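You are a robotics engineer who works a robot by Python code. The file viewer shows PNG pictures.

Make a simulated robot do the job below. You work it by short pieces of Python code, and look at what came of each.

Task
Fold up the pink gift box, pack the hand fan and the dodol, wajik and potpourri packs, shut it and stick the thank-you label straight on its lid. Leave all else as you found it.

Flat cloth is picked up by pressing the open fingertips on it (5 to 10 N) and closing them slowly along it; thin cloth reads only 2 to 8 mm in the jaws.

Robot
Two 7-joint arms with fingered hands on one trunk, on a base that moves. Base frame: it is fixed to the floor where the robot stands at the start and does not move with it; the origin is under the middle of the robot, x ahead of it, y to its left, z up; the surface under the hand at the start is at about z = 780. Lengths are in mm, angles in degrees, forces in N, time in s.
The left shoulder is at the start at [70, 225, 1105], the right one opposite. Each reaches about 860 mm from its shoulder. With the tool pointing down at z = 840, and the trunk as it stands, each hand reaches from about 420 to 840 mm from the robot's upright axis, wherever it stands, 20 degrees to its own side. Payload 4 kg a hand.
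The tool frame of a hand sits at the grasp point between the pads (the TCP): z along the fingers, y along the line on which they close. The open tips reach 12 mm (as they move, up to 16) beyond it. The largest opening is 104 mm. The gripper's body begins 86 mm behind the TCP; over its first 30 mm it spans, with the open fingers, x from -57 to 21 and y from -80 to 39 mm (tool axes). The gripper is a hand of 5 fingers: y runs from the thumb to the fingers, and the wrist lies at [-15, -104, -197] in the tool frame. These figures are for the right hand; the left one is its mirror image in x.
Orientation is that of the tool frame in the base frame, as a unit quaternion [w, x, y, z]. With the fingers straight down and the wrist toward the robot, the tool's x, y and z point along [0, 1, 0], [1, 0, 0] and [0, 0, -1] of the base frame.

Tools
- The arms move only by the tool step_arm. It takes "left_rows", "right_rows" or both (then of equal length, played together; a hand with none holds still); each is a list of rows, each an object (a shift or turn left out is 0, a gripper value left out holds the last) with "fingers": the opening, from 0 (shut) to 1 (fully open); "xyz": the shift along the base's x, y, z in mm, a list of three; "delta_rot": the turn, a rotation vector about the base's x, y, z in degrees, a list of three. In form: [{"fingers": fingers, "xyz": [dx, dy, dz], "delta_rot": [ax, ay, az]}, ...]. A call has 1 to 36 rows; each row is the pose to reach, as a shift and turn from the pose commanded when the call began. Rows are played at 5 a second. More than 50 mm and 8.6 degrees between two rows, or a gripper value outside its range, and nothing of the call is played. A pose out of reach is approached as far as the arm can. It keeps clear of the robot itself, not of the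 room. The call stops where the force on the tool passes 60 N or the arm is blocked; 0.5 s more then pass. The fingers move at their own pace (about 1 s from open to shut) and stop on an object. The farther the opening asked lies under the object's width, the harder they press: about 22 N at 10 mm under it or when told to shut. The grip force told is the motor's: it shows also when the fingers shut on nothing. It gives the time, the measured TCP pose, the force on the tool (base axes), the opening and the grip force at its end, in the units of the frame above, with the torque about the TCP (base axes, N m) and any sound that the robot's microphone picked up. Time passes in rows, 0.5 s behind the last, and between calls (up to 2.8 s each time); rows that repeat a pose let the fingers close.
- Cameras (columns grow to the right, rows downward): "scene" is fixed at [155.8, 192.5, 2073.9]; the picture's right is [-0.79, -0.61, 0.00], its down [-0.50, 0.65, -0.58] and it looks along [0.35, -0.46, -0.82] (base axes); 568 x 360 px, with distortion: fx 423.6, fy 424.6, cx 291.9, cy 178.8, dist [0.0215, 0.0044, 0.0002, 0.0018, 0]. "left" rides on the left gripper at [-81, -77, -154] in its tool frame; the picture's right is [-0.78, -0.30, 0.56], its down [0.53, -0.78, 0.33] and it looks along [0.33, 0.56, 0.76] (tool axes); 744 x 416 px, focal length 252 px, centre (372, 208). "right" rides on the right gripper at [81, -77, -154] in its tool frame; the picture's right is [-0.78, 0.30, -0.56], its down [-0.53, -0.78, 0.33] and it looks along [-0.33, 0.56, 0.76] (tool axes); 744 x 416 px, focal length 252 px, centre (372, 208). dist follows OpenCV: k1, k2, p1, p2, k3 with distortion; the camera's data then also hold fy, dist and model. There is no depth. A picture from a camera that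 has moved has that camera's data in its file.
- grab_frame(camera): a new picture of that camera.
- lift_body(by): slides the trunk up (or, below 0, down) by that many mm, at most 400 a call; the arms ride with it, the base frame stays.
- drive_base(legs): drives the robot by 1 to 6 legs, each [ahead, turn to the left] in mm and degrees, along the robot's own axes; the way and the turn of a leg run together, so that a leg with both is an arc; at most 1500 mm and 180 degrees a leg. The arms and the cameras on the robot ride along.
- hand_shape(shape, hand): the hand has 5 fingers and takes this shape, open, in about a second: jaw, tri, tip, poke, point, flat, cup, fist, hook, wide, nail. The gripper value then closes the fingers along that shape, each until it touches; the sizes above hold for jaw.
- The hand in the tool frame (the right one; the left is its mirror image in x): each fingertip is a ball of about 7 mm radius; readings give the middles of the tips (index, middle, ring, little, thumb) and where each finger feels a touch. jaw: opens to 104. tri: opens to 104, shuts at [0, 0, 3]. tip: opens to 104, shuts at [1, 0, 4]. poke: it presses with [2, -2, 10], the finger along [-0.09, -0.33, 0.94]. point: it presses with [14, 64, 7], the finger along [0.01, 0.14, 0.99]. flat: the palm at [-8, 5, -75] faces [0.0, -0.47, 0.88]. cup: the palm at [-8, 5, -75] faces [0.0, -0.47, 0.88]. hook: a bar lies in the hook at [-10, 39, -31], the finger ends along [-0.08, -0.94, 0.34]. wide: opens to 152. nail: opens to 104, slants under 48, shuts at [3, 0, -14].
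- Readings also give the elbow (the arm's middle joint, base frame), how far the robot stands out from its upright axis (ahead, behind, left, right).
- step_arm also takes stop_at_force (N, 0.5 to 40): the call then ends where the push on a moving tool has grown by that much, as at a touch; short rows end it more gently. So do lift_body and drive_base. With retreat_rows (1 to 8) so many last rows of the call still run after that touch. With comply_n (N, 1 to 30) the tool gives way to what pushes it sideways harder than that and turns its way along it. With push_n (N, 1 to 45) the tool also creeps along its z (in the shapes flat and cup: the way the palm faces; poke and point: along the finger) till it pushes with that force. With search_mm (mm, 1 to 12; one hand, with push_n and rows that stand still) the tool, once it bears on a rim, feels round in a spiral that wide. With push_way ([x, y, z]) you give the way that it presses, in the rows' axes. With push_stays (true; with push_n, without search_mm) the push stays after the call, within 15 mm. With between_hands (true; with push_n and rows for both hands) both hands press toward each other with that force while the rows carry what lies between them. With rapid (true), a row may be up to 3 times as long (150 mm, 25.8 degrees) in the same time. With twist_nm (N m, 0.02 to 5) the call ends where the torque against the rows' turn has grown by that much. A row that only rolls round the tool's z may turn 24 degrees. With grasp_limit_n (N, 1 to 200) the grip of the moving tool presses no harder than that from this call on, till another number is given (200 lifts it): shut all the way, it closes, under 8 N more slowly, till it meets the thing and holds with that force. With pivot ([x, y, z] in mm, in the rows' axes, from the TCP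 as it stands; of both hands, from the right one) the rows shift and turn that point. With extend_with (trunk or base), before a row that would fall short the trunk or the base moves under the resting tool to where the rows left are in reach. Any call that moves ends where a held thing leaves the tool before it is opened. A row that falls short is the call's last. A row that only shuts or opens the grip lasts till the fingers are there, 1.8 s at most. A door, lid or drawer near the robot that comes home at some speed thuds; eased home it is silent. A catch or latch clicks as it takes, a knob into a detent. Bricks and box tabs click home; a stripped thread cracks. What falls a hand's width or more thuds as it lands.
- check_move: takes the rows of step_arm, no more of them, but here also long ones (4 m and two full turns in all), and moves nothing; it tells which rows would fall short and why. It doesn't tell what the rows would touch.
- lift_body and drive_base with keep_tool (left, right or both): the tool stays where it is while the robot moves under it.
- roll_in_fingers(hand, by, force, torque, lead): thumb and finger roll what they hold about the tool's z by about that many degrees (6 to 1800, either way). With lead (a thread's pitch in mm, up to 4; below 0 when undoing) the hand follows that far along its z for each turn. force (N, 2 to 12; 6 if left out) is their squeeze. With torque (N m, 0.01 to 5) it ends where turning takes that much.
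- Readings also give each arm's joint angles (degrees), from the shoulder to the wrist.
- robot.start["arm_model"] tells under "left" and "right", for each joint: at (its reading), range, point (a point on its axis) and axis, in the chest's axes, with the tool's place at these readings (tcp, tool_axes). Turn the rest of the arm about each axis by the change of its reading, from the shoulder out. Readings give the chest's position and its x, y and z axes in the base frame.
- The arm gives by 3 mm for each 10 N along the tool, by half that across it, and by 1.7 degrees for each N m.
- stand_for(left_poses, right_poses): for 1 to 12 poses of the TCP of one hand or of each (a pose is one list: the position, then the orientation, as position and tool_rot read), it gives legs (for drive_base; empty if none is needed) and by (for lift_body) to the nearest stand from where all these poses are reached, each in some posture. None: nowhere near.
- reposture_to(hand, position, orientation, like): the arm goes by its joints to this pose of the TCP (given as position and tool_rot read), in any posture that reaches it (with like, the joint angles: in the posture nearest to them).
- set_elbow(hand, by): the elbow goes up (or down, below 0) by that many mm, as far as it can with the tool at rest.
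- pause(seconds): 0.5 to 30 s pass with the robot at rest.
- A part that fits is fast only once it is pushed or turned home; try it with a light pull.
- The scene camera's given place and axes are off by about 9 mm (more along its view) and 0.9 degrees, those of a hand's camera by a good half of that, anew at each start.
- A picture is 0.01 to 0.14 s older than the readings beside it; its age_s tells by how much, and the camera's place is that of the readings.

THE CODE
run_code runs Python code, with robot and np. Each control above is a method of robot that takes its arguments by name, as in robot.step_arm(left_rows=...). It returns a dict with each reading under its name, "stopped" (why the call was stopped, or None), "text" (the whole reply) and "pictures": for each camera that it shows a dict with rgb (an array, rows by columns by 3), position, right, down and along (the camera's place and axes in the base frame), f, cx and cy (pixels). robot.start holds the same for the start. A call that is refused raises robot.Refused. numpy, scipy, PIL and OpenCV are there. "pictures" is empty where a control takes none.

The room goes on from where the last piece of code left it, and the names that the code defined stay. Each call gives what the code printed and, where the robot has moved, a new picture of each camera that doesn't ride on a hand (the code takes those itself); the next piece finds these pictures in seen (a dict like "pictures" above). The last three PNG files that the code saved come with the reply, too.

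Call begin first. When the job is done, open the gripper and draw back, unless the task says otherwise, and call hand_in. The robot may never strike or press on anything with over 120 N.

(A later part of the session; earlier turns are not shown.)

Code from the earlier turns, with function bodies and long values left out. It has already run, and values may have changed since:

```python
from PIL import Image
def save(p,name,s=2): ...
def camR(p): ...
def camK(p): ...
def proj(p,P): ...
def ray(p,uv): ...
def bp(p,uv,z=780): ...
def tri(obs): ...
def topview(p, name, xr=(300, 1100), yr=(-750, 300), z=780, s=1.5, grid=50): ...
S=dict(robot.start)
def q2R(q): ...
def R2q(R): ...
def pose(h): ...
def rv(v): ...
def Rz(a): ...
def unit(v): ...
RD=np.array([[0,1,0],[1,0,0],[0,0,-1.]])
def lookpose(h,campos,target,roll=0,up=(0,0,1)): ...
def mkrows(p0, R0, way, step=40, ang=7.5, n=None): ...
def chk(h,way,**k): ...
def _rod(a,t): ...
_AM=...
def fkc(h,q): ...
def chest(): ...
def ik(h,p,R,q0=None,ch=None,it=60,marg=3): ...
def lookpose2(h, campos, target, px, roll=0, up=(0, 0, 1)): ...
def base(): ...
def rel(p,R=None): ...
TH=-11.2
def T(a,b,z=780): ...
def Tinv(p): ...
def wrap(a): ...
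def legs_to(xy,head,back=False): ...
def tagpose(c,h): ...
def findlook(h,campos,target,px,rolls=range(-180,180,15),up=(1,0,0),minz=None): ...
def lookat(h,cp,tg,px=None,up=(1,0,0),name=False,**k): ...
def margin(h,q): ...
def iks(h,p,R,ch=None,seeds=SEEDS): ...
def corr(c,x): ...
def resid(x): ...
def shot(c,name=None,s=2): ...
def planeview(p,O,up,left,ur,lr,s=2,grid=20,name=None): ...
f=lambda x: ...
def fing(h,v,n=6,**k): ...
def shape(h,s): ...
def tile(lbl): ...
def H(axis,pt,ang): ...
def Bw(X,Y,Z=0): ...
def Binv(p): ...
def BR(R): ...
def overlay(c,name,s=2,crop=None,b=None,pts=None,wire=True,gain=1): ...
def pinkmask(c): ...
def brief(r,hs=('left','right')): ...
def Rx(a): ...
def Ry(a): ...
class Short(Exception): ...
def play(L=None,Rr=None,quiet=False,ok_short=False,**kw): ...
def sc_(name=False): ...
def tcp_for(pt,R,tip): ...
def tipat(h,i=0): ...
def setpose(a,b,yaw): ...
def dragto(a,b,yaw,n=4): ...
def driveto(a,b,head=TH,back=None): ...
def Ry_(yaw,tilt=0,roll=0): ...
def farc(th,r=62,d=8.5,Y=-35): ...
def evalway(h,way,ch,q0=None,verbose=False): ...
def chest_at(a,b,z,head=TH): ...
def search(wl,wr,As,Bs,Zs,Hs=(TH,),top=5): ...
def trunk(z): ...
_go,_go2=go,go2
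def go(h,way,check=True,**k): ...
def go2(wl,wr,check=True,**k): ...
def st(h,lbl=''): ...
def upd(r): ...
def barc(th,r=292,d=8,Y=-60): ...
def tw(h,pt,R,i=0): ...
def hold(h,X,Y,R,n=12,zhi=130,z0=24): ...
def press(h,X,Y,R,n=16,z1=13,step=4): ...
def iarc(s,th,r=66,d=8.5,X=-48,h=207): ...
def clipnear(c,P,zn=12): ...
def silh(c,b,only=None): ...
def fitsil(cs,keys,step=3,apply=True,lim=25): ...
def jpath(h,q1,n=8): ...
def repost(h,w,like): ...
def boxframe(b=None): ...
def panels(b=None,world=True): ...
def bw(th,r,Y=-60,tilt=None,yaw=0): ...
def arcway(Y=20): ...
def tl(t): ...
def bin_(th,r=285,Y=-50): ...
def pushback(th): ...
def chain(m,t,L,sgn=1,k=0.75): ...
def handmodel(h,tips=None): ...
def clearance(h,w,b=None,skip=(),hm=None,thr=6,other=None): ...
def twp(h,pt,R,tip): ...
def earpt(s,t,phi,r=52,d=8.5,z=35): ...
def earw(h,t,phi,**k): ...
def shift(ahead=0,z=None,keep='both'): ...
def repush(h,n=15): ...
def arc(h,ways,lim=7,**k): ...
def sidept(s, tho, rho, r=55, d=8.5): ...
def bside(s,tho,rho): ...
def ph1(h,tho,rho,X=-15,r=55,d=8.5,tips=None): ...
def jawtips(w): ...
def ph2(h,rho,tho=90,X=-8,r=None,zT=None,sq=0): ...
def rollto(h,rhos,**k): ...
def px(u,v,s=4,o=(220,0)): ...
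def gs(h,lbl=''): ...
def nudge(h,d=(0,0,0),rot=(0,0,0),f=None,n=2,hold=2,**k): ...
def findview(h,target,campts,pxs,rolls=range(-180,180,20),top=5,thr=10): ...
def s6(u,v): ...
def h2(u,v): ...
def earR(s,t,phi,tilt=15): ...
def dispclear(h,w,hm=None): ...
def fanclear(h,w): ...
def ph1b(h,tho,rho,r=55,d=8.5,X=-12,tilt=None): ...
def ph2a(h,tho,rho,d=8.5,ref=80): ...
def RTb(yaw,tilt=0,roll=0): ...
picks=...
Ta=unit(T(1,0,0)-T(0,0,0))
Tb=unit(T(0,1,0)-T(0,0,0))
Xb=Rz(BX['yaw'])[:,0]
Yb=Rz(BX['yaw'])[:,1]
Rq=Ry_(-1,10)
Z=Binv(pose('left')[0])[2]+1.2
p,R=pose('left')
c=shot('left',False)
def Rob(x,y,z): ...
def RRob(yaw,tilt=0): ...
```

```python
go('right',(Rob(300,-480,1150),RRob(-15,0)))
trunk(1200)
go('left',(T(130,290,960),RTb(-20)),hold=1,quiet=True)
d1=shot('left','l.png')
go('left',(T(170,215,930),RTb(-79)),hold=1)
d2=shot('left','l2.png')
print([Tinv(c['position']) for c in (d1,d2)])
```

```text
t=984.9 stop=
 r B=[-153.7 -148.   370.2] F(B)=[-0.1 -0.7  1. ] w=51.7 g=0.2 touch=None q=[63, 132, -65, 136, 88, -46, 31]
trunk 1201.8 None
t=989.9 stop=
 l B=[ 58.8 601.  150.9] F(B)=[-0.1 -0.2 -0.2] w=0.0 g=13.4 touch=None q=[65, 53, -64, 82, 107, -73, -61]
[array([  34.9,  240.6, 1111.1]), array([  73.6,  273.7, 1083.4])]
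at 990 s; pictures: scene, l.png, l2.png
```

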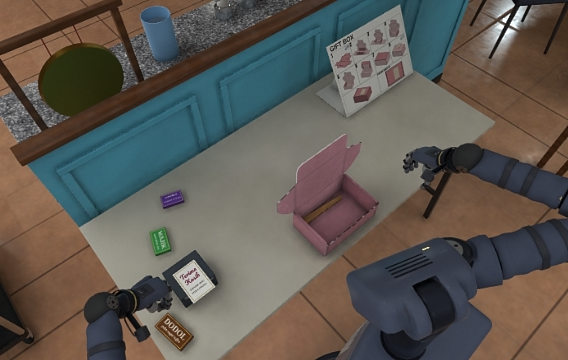

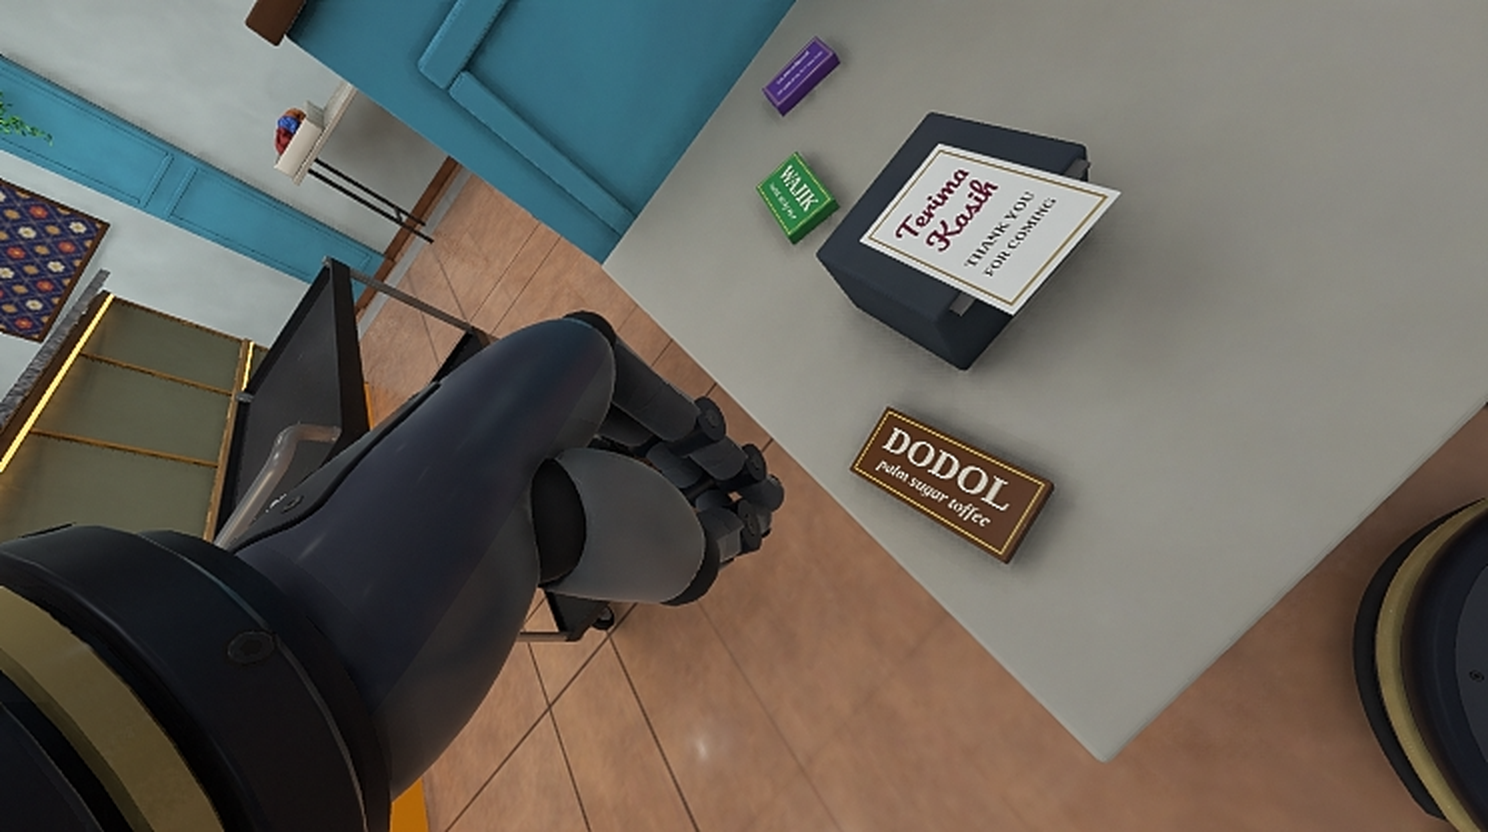

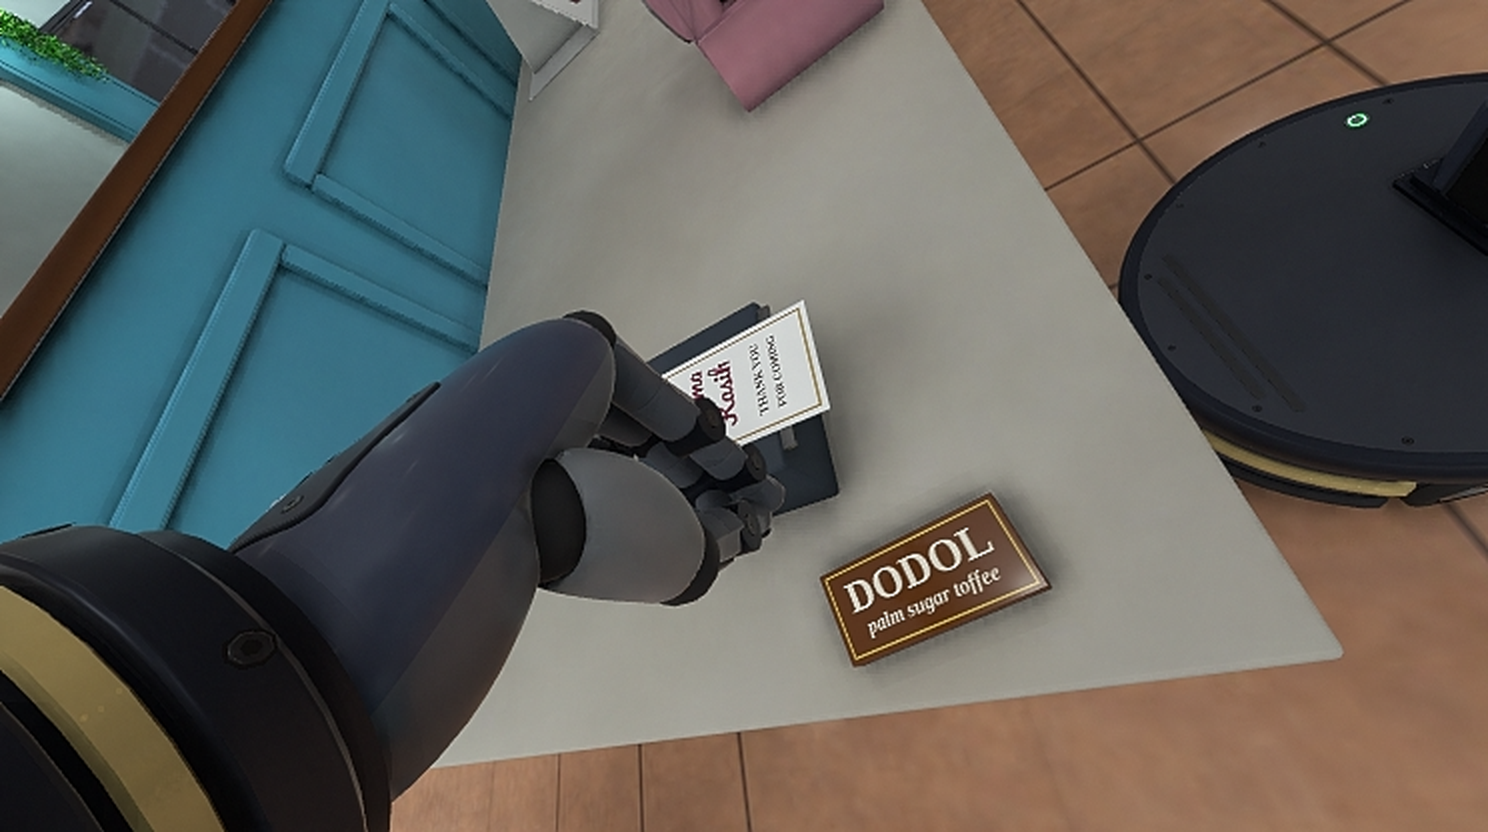

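```python
go('left',(T(250,130,940),RTb(-60)),hold=1,quiet=True)
d3=shot('left','l.png')
ims=[planeview(c,T(0,0,800),Ta,Tb,(70,230),(170,290),s=4,grid=20) for c in (d1,d2,d3)]
Image.fromarray(np.hstack(ims)).save('p.png')
print(Tinv(d3['position']))
```

```text
[ 142.6  155.7 1092.6]
at 991 s; pictures: scene, l.png, p.png
```

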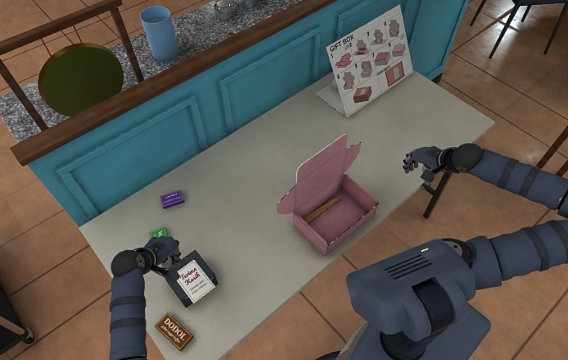

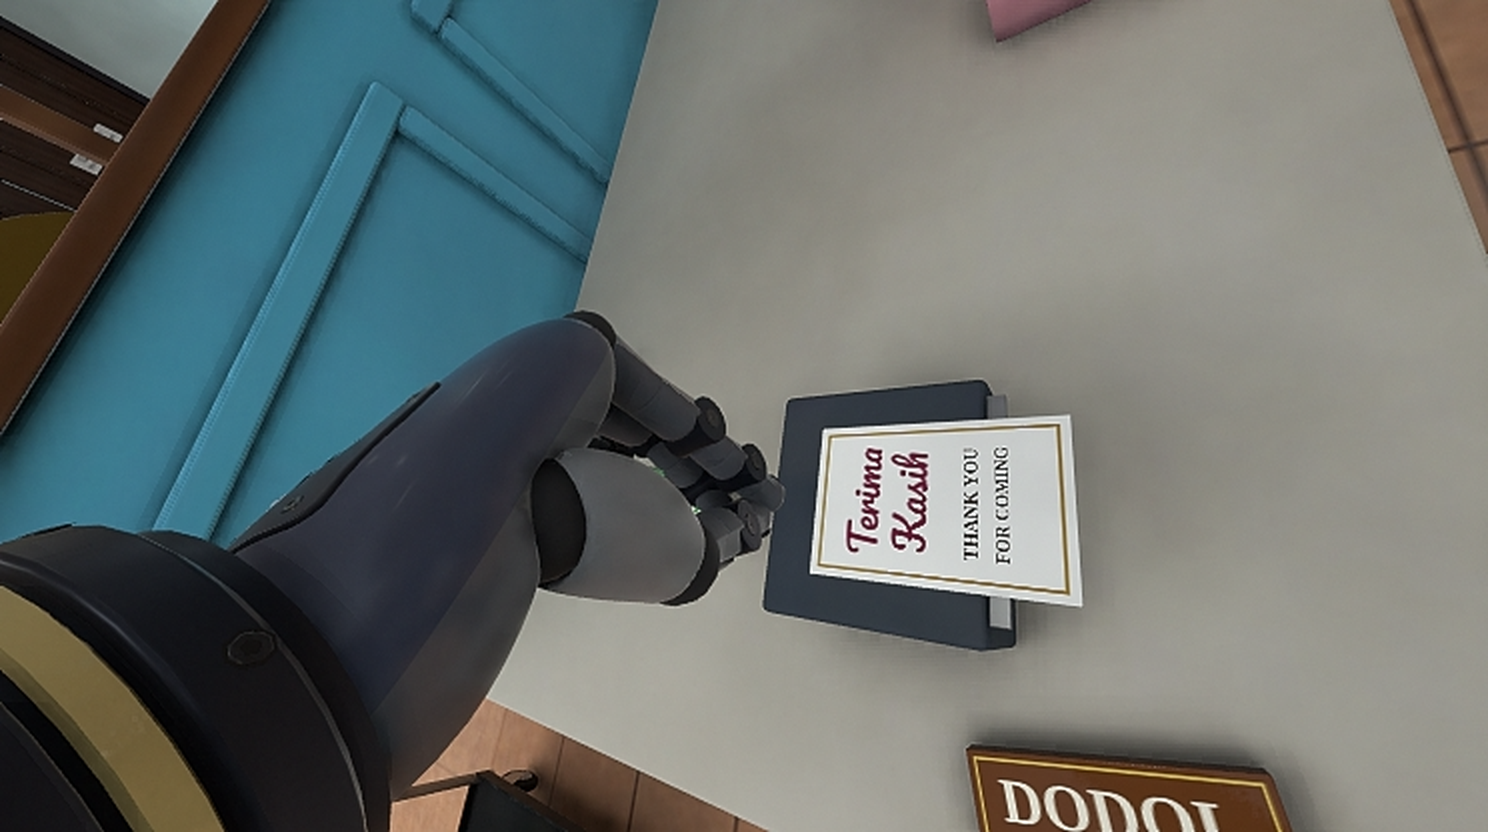

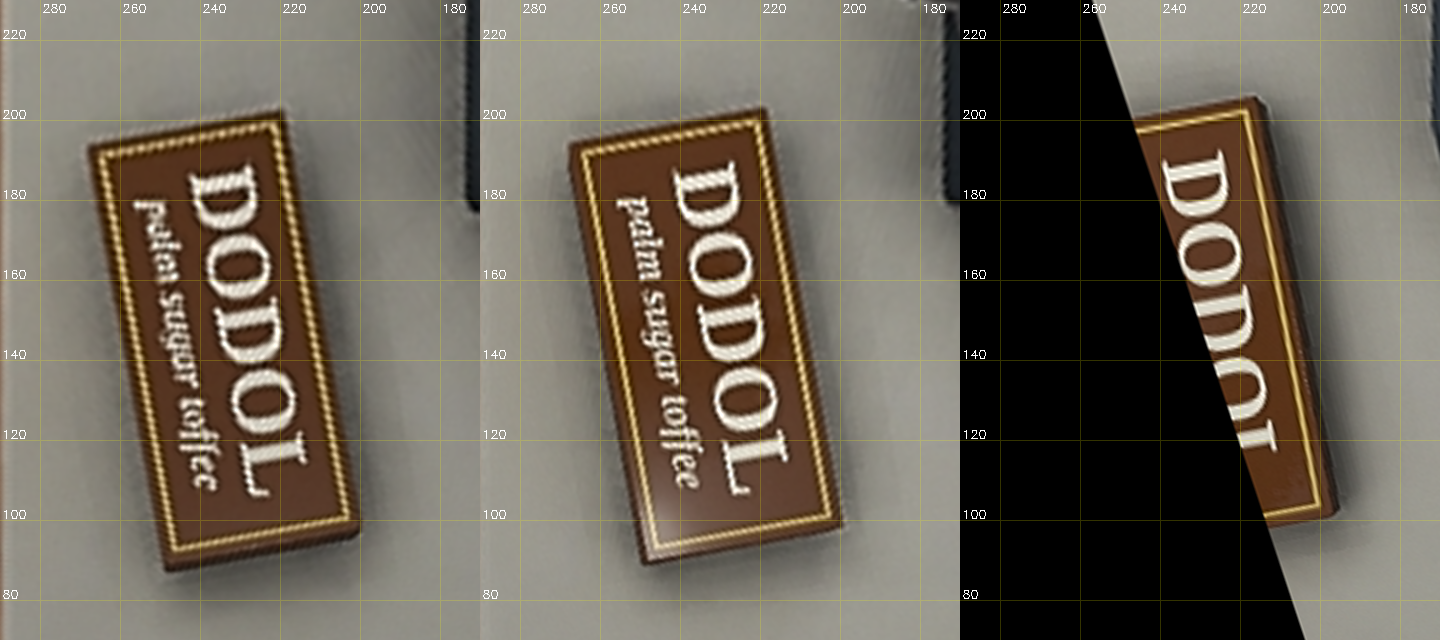

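```python
def dispclear2(h,w,hm=None):
    A,lb=hm or handmodel(h);C=Tinv(w[0]+A[:,:3]@w[1].T);out=[]
    for lo,hi in (([180,48,780],[295,172,854]),([150,69,852],[268,149,857])):
        d=np.linalg.norm(C-np.clip(C,lo,hi),axis=1)-A[:,3];out.append((round(float(d.min())),lb[d.argmin()]))
    return out
RDo=RTb(-80);ax=Rz(TH+10)[:,0];lf=Rz(TH+10)[:,1]
cD=T(147,233.5,793)
for off in (0,-8,-14):
    for wd in (60,66):
        print(off,wd,dispclear2('left',(cD+off*ax+2*lf,RDo),handmodel('left',jawtips(wd))))
pD=cD-10*ax+2*lf
print(chk('left',[(pD+[0,0,140],RDo),(pD,RDo)]))
```

```text
0 60 [(7, 'ring'), (31, 'mid')]
0 66 [(6, 'ring'), (30, 'mid')]
-8 60 [(6, 'ring'), (30, 'mid')]
-8 66 [(5, 'ring'), (29, 'mid')]
-14 60 [(8, 'ring'), (29, 'mid')]
-14 66 [(7, 'ring'), (28, 'mid')]
every row is in reach
left fingertips at the last pose, as now bent (base frame): [[632.0, 111.0, 788.0], [651.0, 112.0, 789.0], [666.0, 109.0, 792.0], [682.0, 108.0, 804.0], [640.0, 116.0, 791.0]]
at 991 s; pictures: scene
```

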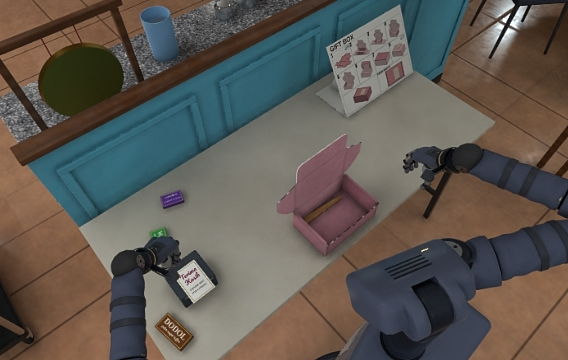

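```python
pD=cD-7*ax+2*lf
go('left',[(pD+[0,0,140],RDo,0.6)],hold=1,quiet=True)
go('left',[(pD+[0,0,25],RDo,0.6)],step=20,hold=1,quiet=True,stop_at_force=4);gs('left')
c=shot('left','l.png')
print(Tinv(pose('left')[0]),Tinv(pD),S['left_fingertips'])
```

```text
[ 31.4 620.7  35.5] w 60.9 g 0.0 F [ 0.4 -0.4 -0.1] M [-0.  0. -0.] []
[139.  233.9 815.5] [139.8 234.3 793. ] [[-5.3, 37.1, 3.6], [11.5, 37.8, 4.1], [28.4, 38.4, -0.4], [42.0, 40.8, -12.3], [0.4, -39.2, 2.9]]
at 999 s; pictures: scene, l.png
```

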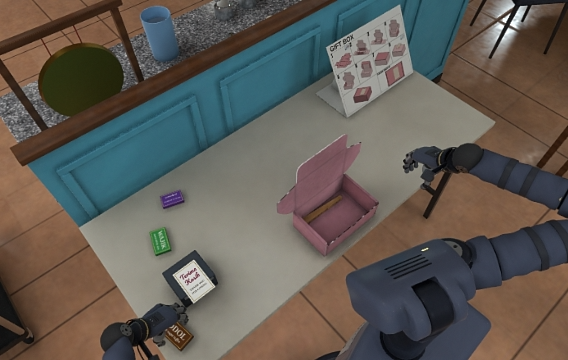

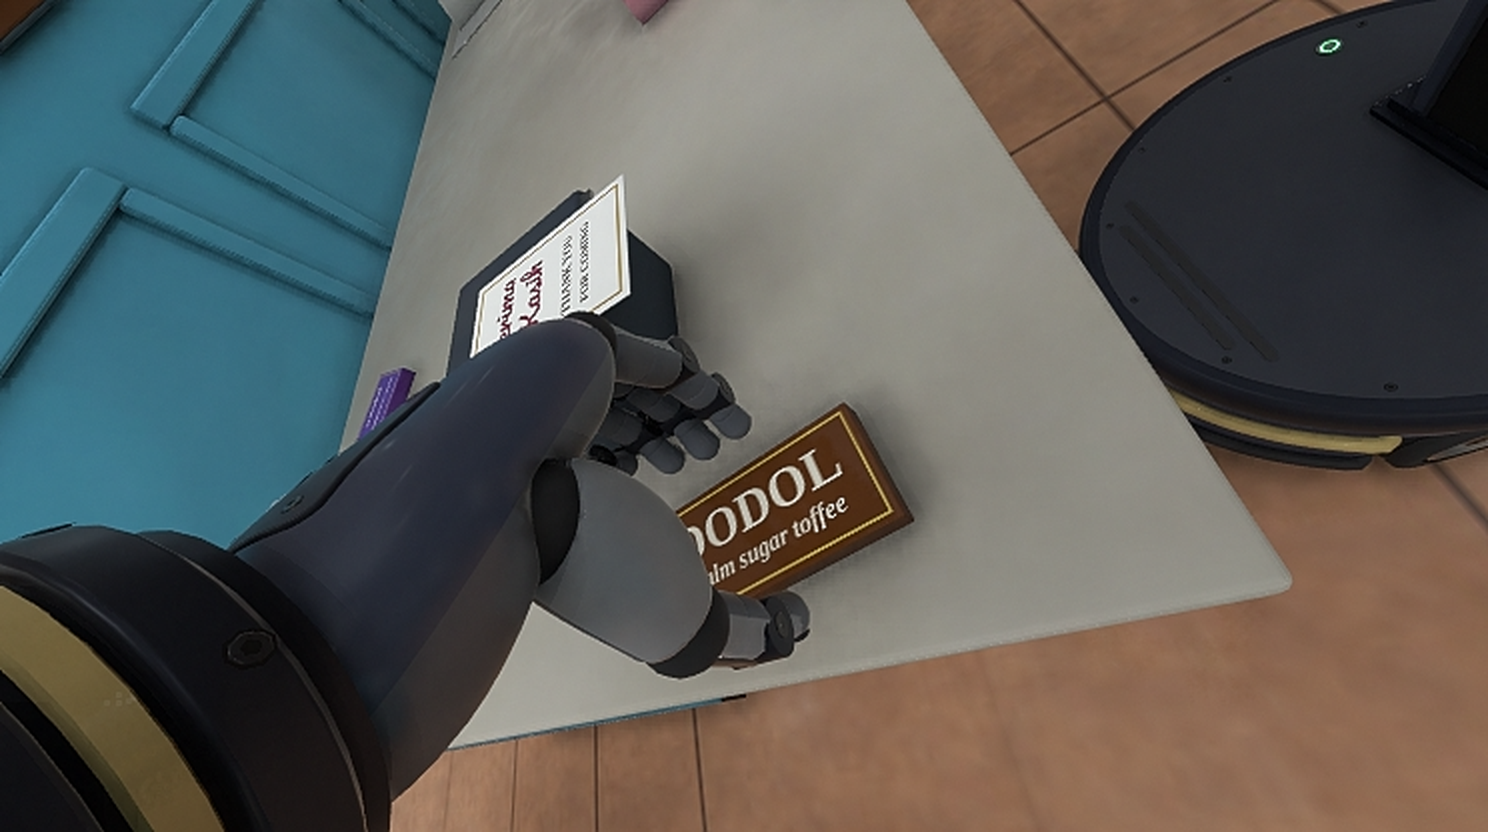

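```python
def grab(h,p,R,lim=14,lift=40):
    r=go(h,(np.r_[p[:2],789],R),step=3,stop_at_force=3,quiet=True);print('down',Tinv(pose(h)[0]),S[h+'_touch'])
    p,R_=pose(h)
    if p[2]>796: raise Short('too high')
    _go(h,(p+[0,0,0.8],R),quiet=True)
    r=fing(h,0,n=6,grasp_limit_n=lim)
    p,R_=pose(h)
    r=go(h,(p+[0,0,lift],R),step=8,hold=2)
grab('left',pD,RDo)
c=shot('left','l.png')
```

```text
t=1001.3 stop=stopped in row 9 (left hand): the force on the tool changed by as much as was asked; the commanded pose now li
 l B=[ 30.9 619.6  11.8] F(B)=[-0.4  0.1  1. ] w=61.1 g=0.0 touch=[None, [7.7, 36.6, 11.8], None, None, None] q=[52, 53, -68, 77, 108, -62, -76]
down [138.5 232.7 791.8] [None, [7.7, 36.6, 11.8], None, None, None]
t=1003.8 stop=
 l B=[ 30.  621.   11.7] F(B)=[-0.4 -0.3  0. ] w=45.2 g=14.0 touch=[[-6.5, 25.1, 5.8], [9.9, 25.7, 5.4], [28.2, 24.3, -0.6], None, [-1.8, -27.5, 2.9]] q=[52, 53, -68, 76, 108, -62, -76]
t=1005.3 stop=
 l B=[ 31.3 620.7  52.8] F(B)=[ 0.9 -0.9 -0.4] w=44.9 g=14.2 touch=[[-5.9, 25.7, 4.0], [11.0, 25.9, 3.7], [28.1, 23.3, 0.5], None, [-0.1, -27.3, 2.7]] q=[55, 56, -67, 81, 107, -65, -71]
at 1005 s; pictures: scene, l.png
```

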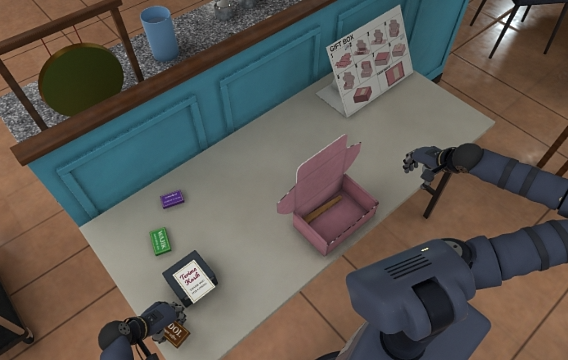

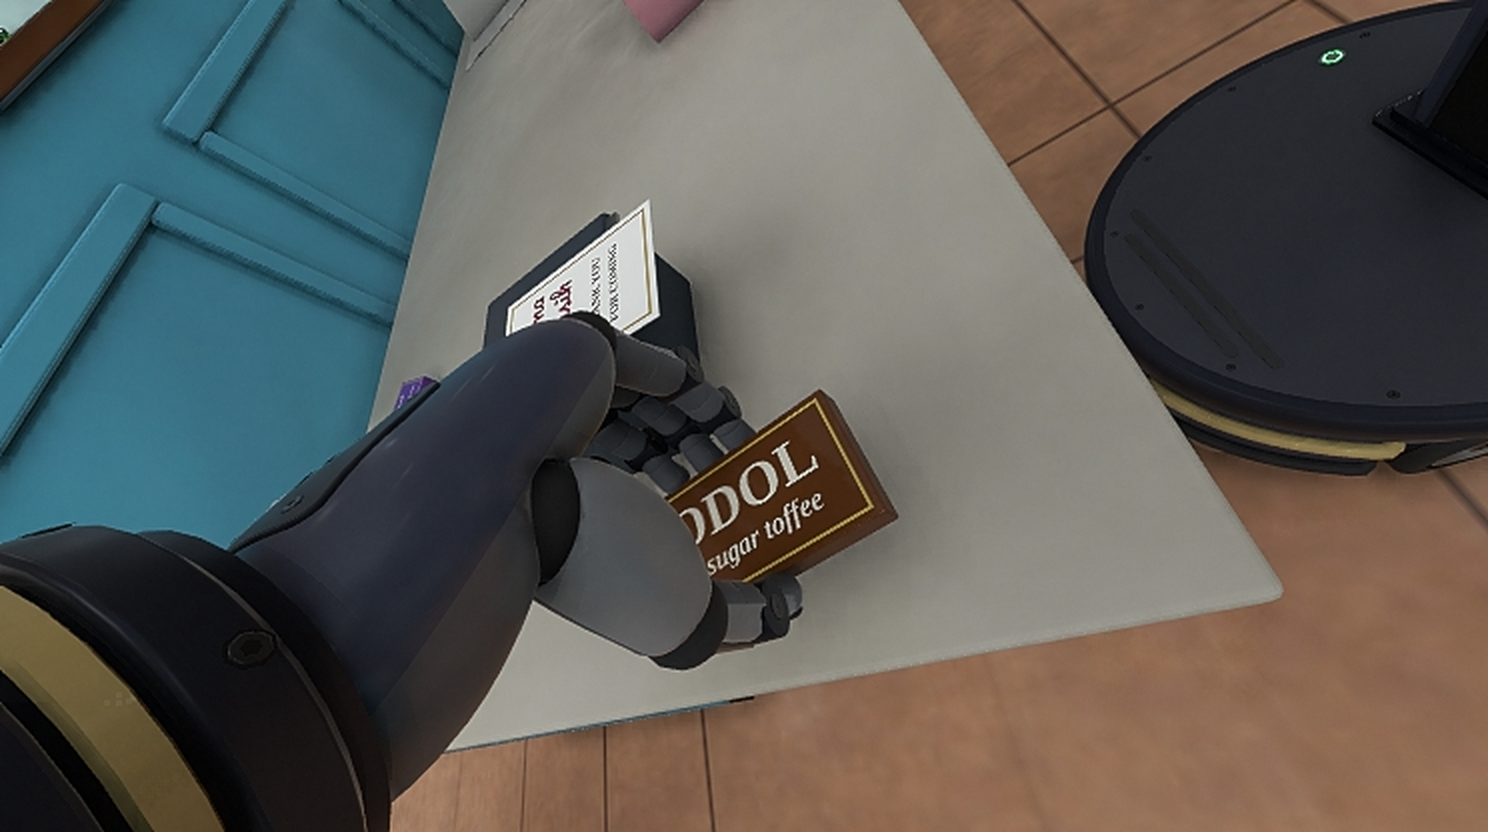

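```python
p,R=pose('left')
go('left',[(p+[0,0,150],R)],step=25,quiet=True)
a0,b0,_=Tinv([*base()[:2],0])
ww=[(Bw(-10,-48,170),Ry_(0)),(Bw(-2,-48,16),Ry_(0))]
search(ww,None,[a0],[b0],[1150,1200,1250],Hs=[TH-20,TH-35,TH-50,TH-65],top=6)
print(_AM['left']['rng'])
for hd in (-35,-50):
    evalway('left',ww,chest_at(a0,b0,1200,TH+hd),verbose=True)
```

```text
[13.7, -370.4690543540088, -70.39683687069116, 1250.0, -46.2, 14.0, 99.0, 1083.0, 0.0]
[9.6, -370.4690543540088, -70.39683687069116, 1200.0, -46.2, 10.0, 99.0, 1055.0, 0.0]
[6.8, -370.4690543540088, -70.39683687069116, 1250.0, -61.2, 7.0, 99.0, 1077.0, 0.0]
[6.1, -370.4690543540088, -70.39683687069116, 1150.0, -46.2, 6.0, 99.0, 1029.0, 0.0]
[4.0, -370.4690543540088, -70.39683687069116, 1250.0, -76.2, 4.0, 99.0, 1090.0, 0.0]
[3.5, -370.4690543540088, -70.39683687069116, 1150.0, -76.2, 3.0, 99.0, 1084.0, 0.0]
[[ -66.  170.]
 [ -23.  147.]
 [-147.  147.]
 [   2.  144.]
 [-164.  164.]
 [-115.  115.]
 [-172.  172.]]
[  75.8    1.3  -80.2   76.5   37.6 -105.4  101.4] 0.0 [-35.9 266.7 342.4]
[ 63.7  -1.3 -88.5  63.1  29.2 -88.7 104.8] 0.1 [-65.4 269.1 274.6]
[  74.1   22.7  -78.3   93.6   41.  -111.9  109.9] 0.0 [ 16.5 247.4 338.6]
[ 62.1  20.4 -86.2  81.6  30.9 -95.4 113.8] 0.1 [ -7.  255.4 273.3]
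at 1007 s; pictures: scene
```

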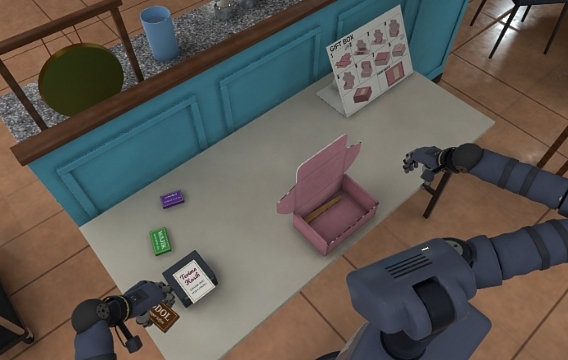

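```python
def travel(a,b,head=TH,zt=1200,back=None):
    dz=1290-S['chest position'][2]
    go('left',(Rob(490,290,1130-dz),RRob(-15)),quiet=True,step=35)
    trunk(1290)
    assert pose('left')[0][2]>1115 and pose('right')[0][2]>1115
    driveto(a,b,head,back)
    print('L',Tinv(pose('left')[0]),'R',Tinv(pose('right')[0]))
travel(-400,-400)
gs('left')
```

```text
trunk 1289.9 None
None [  -9.3 -403.9   -9.6] [-398.7 -398.     0. ]
L [  84.9  -86.5 1131.9] R [ -84.8 -862.4 1152. ]
 [-22.9 300.5 351.9] w 44.6 g 14.4 F [-0.1 -0.2 -1.3] M [-0. -0.  0.] []
at 1021 s; pictures: scene
```

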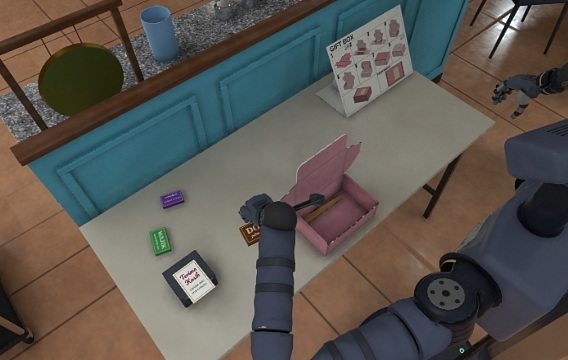

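```python
trunk(1210)
go('left',[(Bw(-25,150,180),Ry_(-4)),(Bw(-8,-40,112),Ry_(-2))],step=30,hold=2,quiet=True)
c=shot('left',False);overlay(c,'l.png',gain=1.4)
p,R=pose('left');print(Binv(p))
a_=planeview(c,Bw(0,0,Binv(p)[2]+2),Xb,Yb,(-90,90),(-130,130),s=3)
b_=planeview(c,Bw(0,0,3),Xb,Yb,(-90,90),(-130,130),s=3)
Image.fromarray(np.clip(np.vstack([a_,b_])*1.5,0,255).astype(np.uint8)).save('p.png')
print(clearance('left',(Bw(-4,-46,16),Ry_(-2)),hm=handmodel('left',jawtips(58)),thr=6))
```

```text
trunk 1210.4 None
[ -4.9 -37.5 109.7]
midT/base:2 idxT/base:3 thbT/base:3 midT/table:5 idxT/table:6
at 1026 s; pictures: scene, l.png, p.png
```

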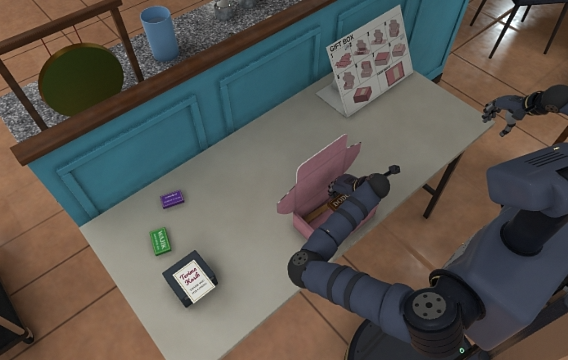

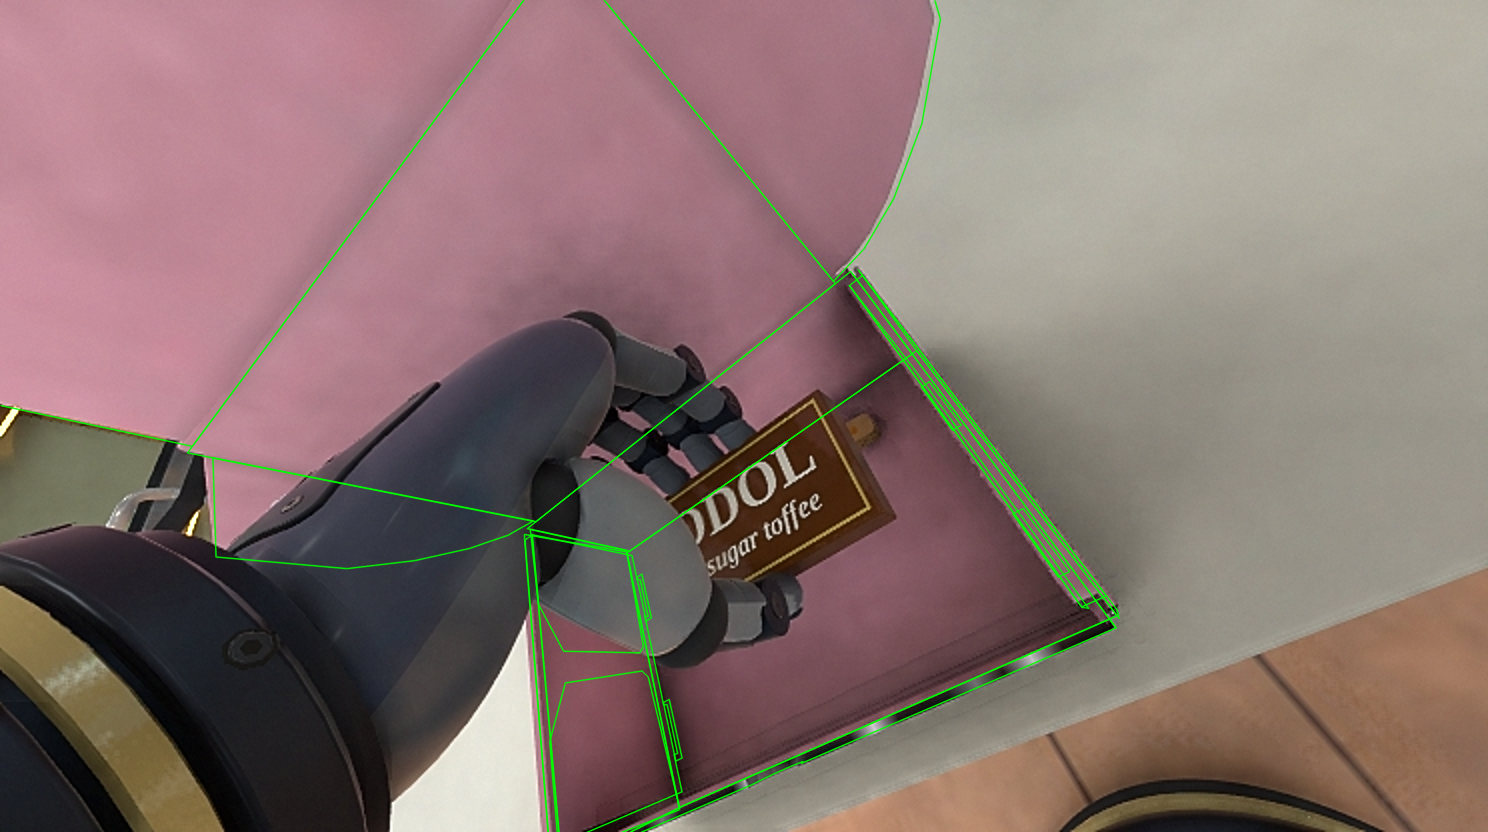

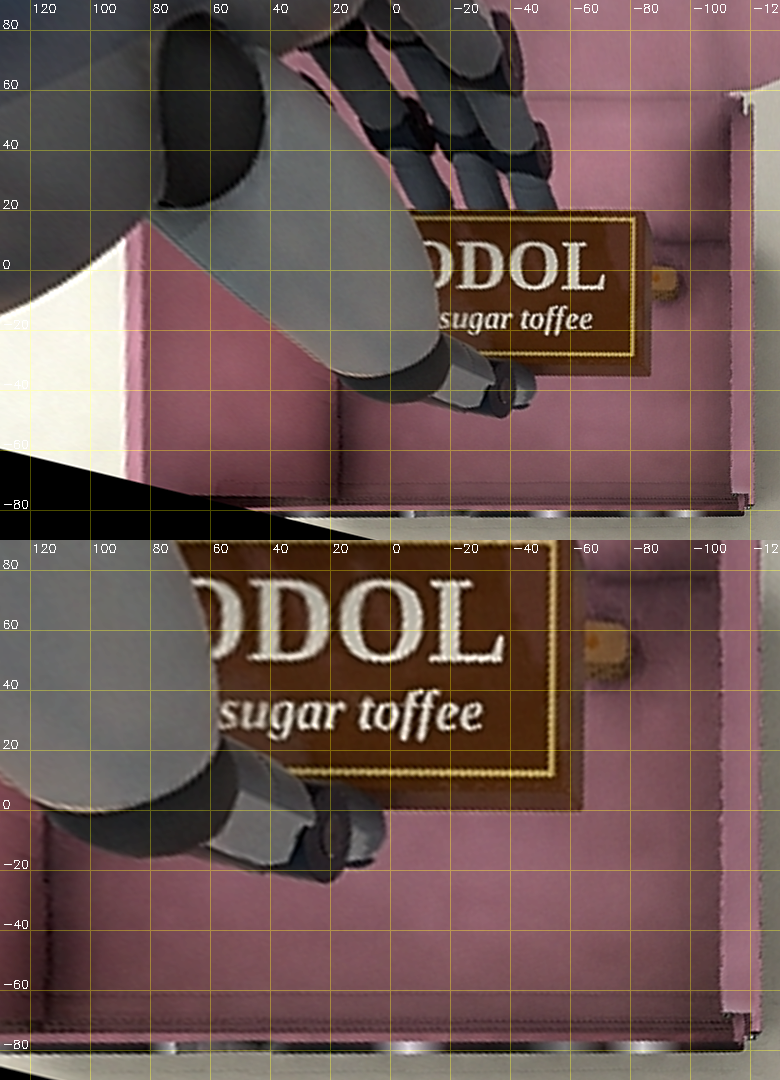

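```python
def putdown(h,X,Y,R,ztop=34,zlow=12,op=0.56):
    go(h,[(Bw(X,Y,100),R),(Bw(X,Y,ztop),R)],step=15,quiet=True,stop_at_force=5);gs(h)
    if S['stopped']: raise Short('stopped early')
    r=go(h,(Bw(X,Y,zlow),R),step=3,stop_at_force=3,quiet=True);gs(h)
    r=fing(h,op,n=4,quiet=True);gs(h)
    p,R=pose(h)
    go(h,[(p+[0,0,30],R),(Bw(X,Y,110),R)],step=12,stop_at_force=5,quiet=True);gs(h)
putdown('left',-4,-45,Ry_(-2))
go('left',(Bw(0,70,140),Ry_(-10)),hold=1,quiet=True)
c=shot('left',False);overlay(c,'l.png',gain=1.4)
planeview(c,Bw(0,0,17),Xb,Yb,(-90,90),(-130,130),s=4,name='p.png');
```

```text
[ -6.  -48.   32.6] w 43.9 g 13.7 F [-0.8 -0.2 -1.9] M [-0. -0.  0.] []
 [ -5.1 -44.8  14.9] w 44.3 g 13.8 F [0.6 1.2 2.5] M [ 0.1 -0.1  0. ] []
 [ -5.1 -45.1  14.5] w 57.0 g 0.0 F [-0.4 -0.8  1.4] M [-0.  -0.1  0. ] []
 [ -3.4 -43.6 109.6] w 57.5 g 0.0 F [ 0.5 -0.   1.1] M [-0.  0.  0.] []
at 1039 s; pictures: scene, l.png, p.png
```

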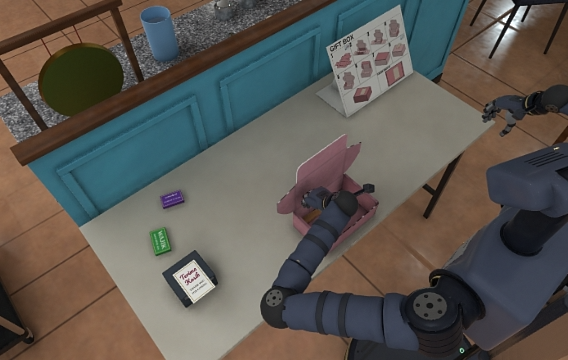

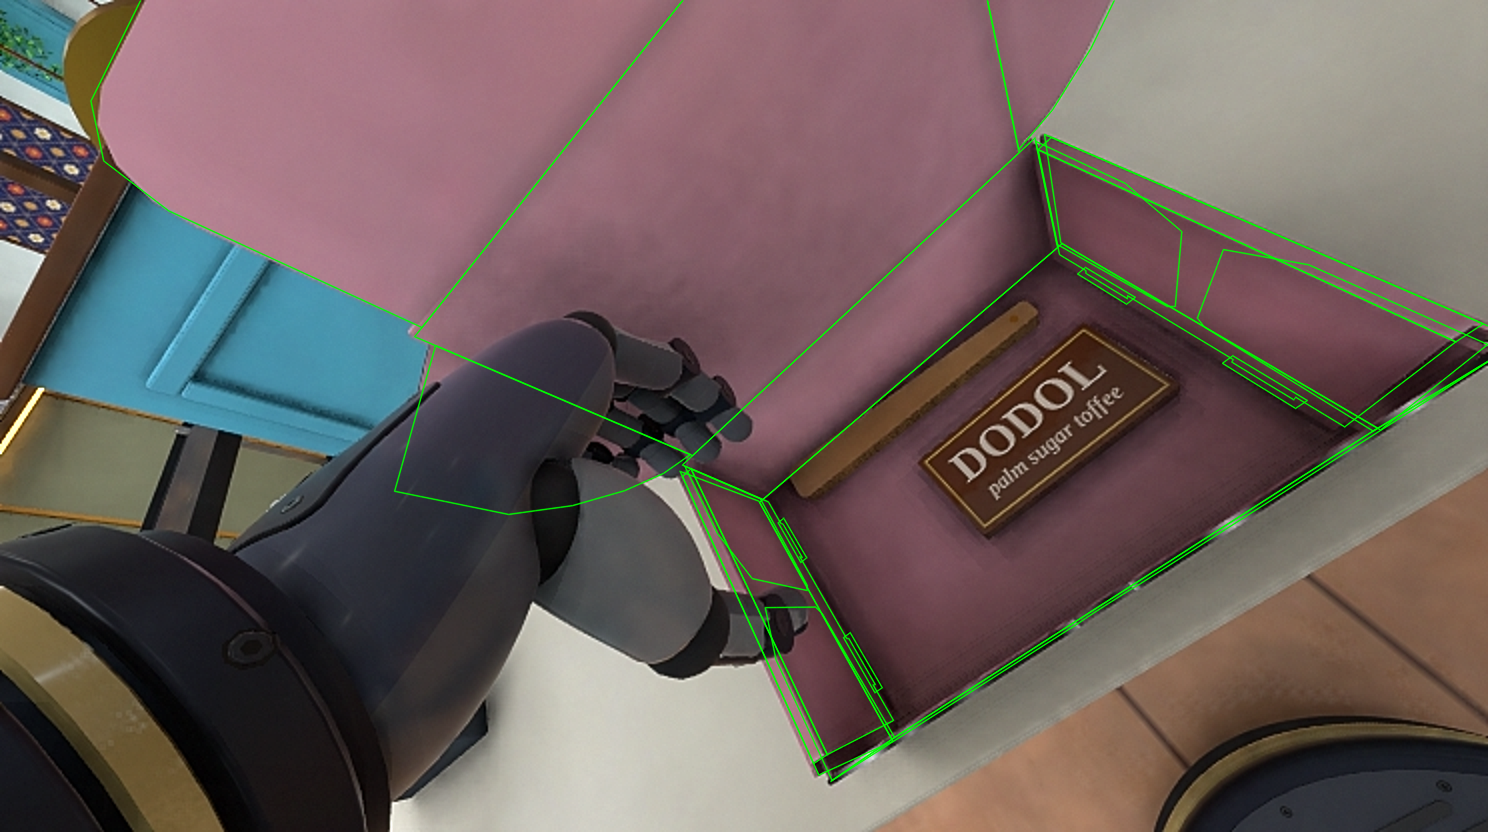

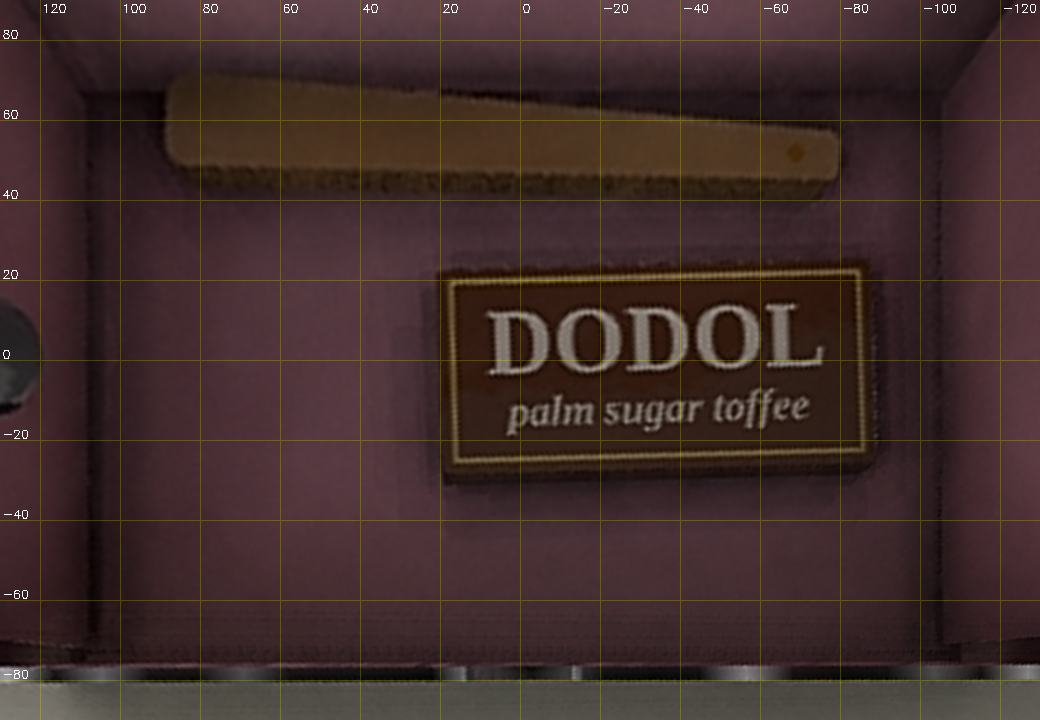

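```python
for n in ('wajik2','pot'):
    w=picks[n];ww=[(w[0]+[0,0,150],w[1]),w];print(n)
    search(ww,None,[-250,-210],[-250,-150,-50,50],[1050,1120,1200],Hs=[TH,TH-20,TH-40],top=6)
```

```text
wajik2
[34.5, -210.0, 50.0, 1120.0, -51.2, 35.0, 99.0, 1088.0, 0.0]
[33.6, -250.0, 50.0, 1200.0, -51.2, 34.0, 99.0, 1121.0, 0.0]
[32.7, -210.0, 50.0, 1200.0, -51.2, 33.0, 99.0, 1139.0, 0.0]
[30.3, -210.0, 50.0, 1200.0, -31.2, 30.0, 99.0, 1080.0, 0.0]
[29.7, -250.0, 50.0, 1120.0, -51.2, 30.0, 99.0, 1072.0, 0.0]
[29.0, -210.0, 50.0, 1120.0, -31.2, 29.0, 99.0, 1031.0, 0.0]
pot
[53.6, -210.0, -150.0, 1200.0, -51.2, 54.0, 99.0, 1158.0, 0.0]
[52.9, -210.0, -50.0, 1200.0, -51.2, 53.0, 99.0, 1128.0, 0.0]
[52.8, -210.0, -150.0, 1120.0, -51.2, 53.0, 99.0, 1105.0, 0.0]
[50.9, -250.0, -50.0, 1120.0, -51.2, 51.0, 99.0, 1067.0, 0.0]
[50.0, -210.0, -50.0, 1120.0, -51.2, 50.0, 99.0, 1077.0, 0.0]
[50.0, -250.0, -150.0, 1120.0, -51.2, 50.0, 99.0, 1090.0, 0.0]
at 1039 s; pictures: none, as the robot has not moved
```

```python
go('left',(Bw(-25,160,190),Ry_(-10)),quiet=True)
travel(-250,-10,TH-40)
trunk(1170)
print(Tinv(pose('left')[0]),Tinv(pose('right')[0]))
go('left',(T(480,60,960),RTb(-70)),hold=1)
w1=shot('left','l.png')
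go('left',(T(540,-10,930),RTb(-30)),hold=1)
w2=shot('left','l2.png')
print([Tinv(c['position']) for c in (w1,w2)])
```

```text
trunk 1288.2 None
None [221.1 -57.8 -50.4] [-239.9  -13.8    0. ]
L [ 324.3  -99.5 1133.3] R [-306.4 -570.  1153.5]
trunk 1171.1 None
[ 323.3 -100.7 1015.3] [-305.6 -570.2 1034.5]
t=1057.5 stop=
 l B=[372.1 449.5 180.4] F(B)=[-0.1  0.1  0.6] w=57.5 g=0.0 touch=None q=[65, 85, -65, 84, 109, -59, -38]
t=1059.4 stop=
 l B=[431.2 376.2 148. ] F(B)=[ 0.7 -0.5  0. ] w=57.5 g=0.0 touch=None q=[69, 71, -70, 83, 69, -54, 24]
[array([ 376.3,  105.2, 1111.4]), array([ 434.1,  -41.8, 1081.2])]
at 1059 s; pictures: scene, l.png, l2.png
```

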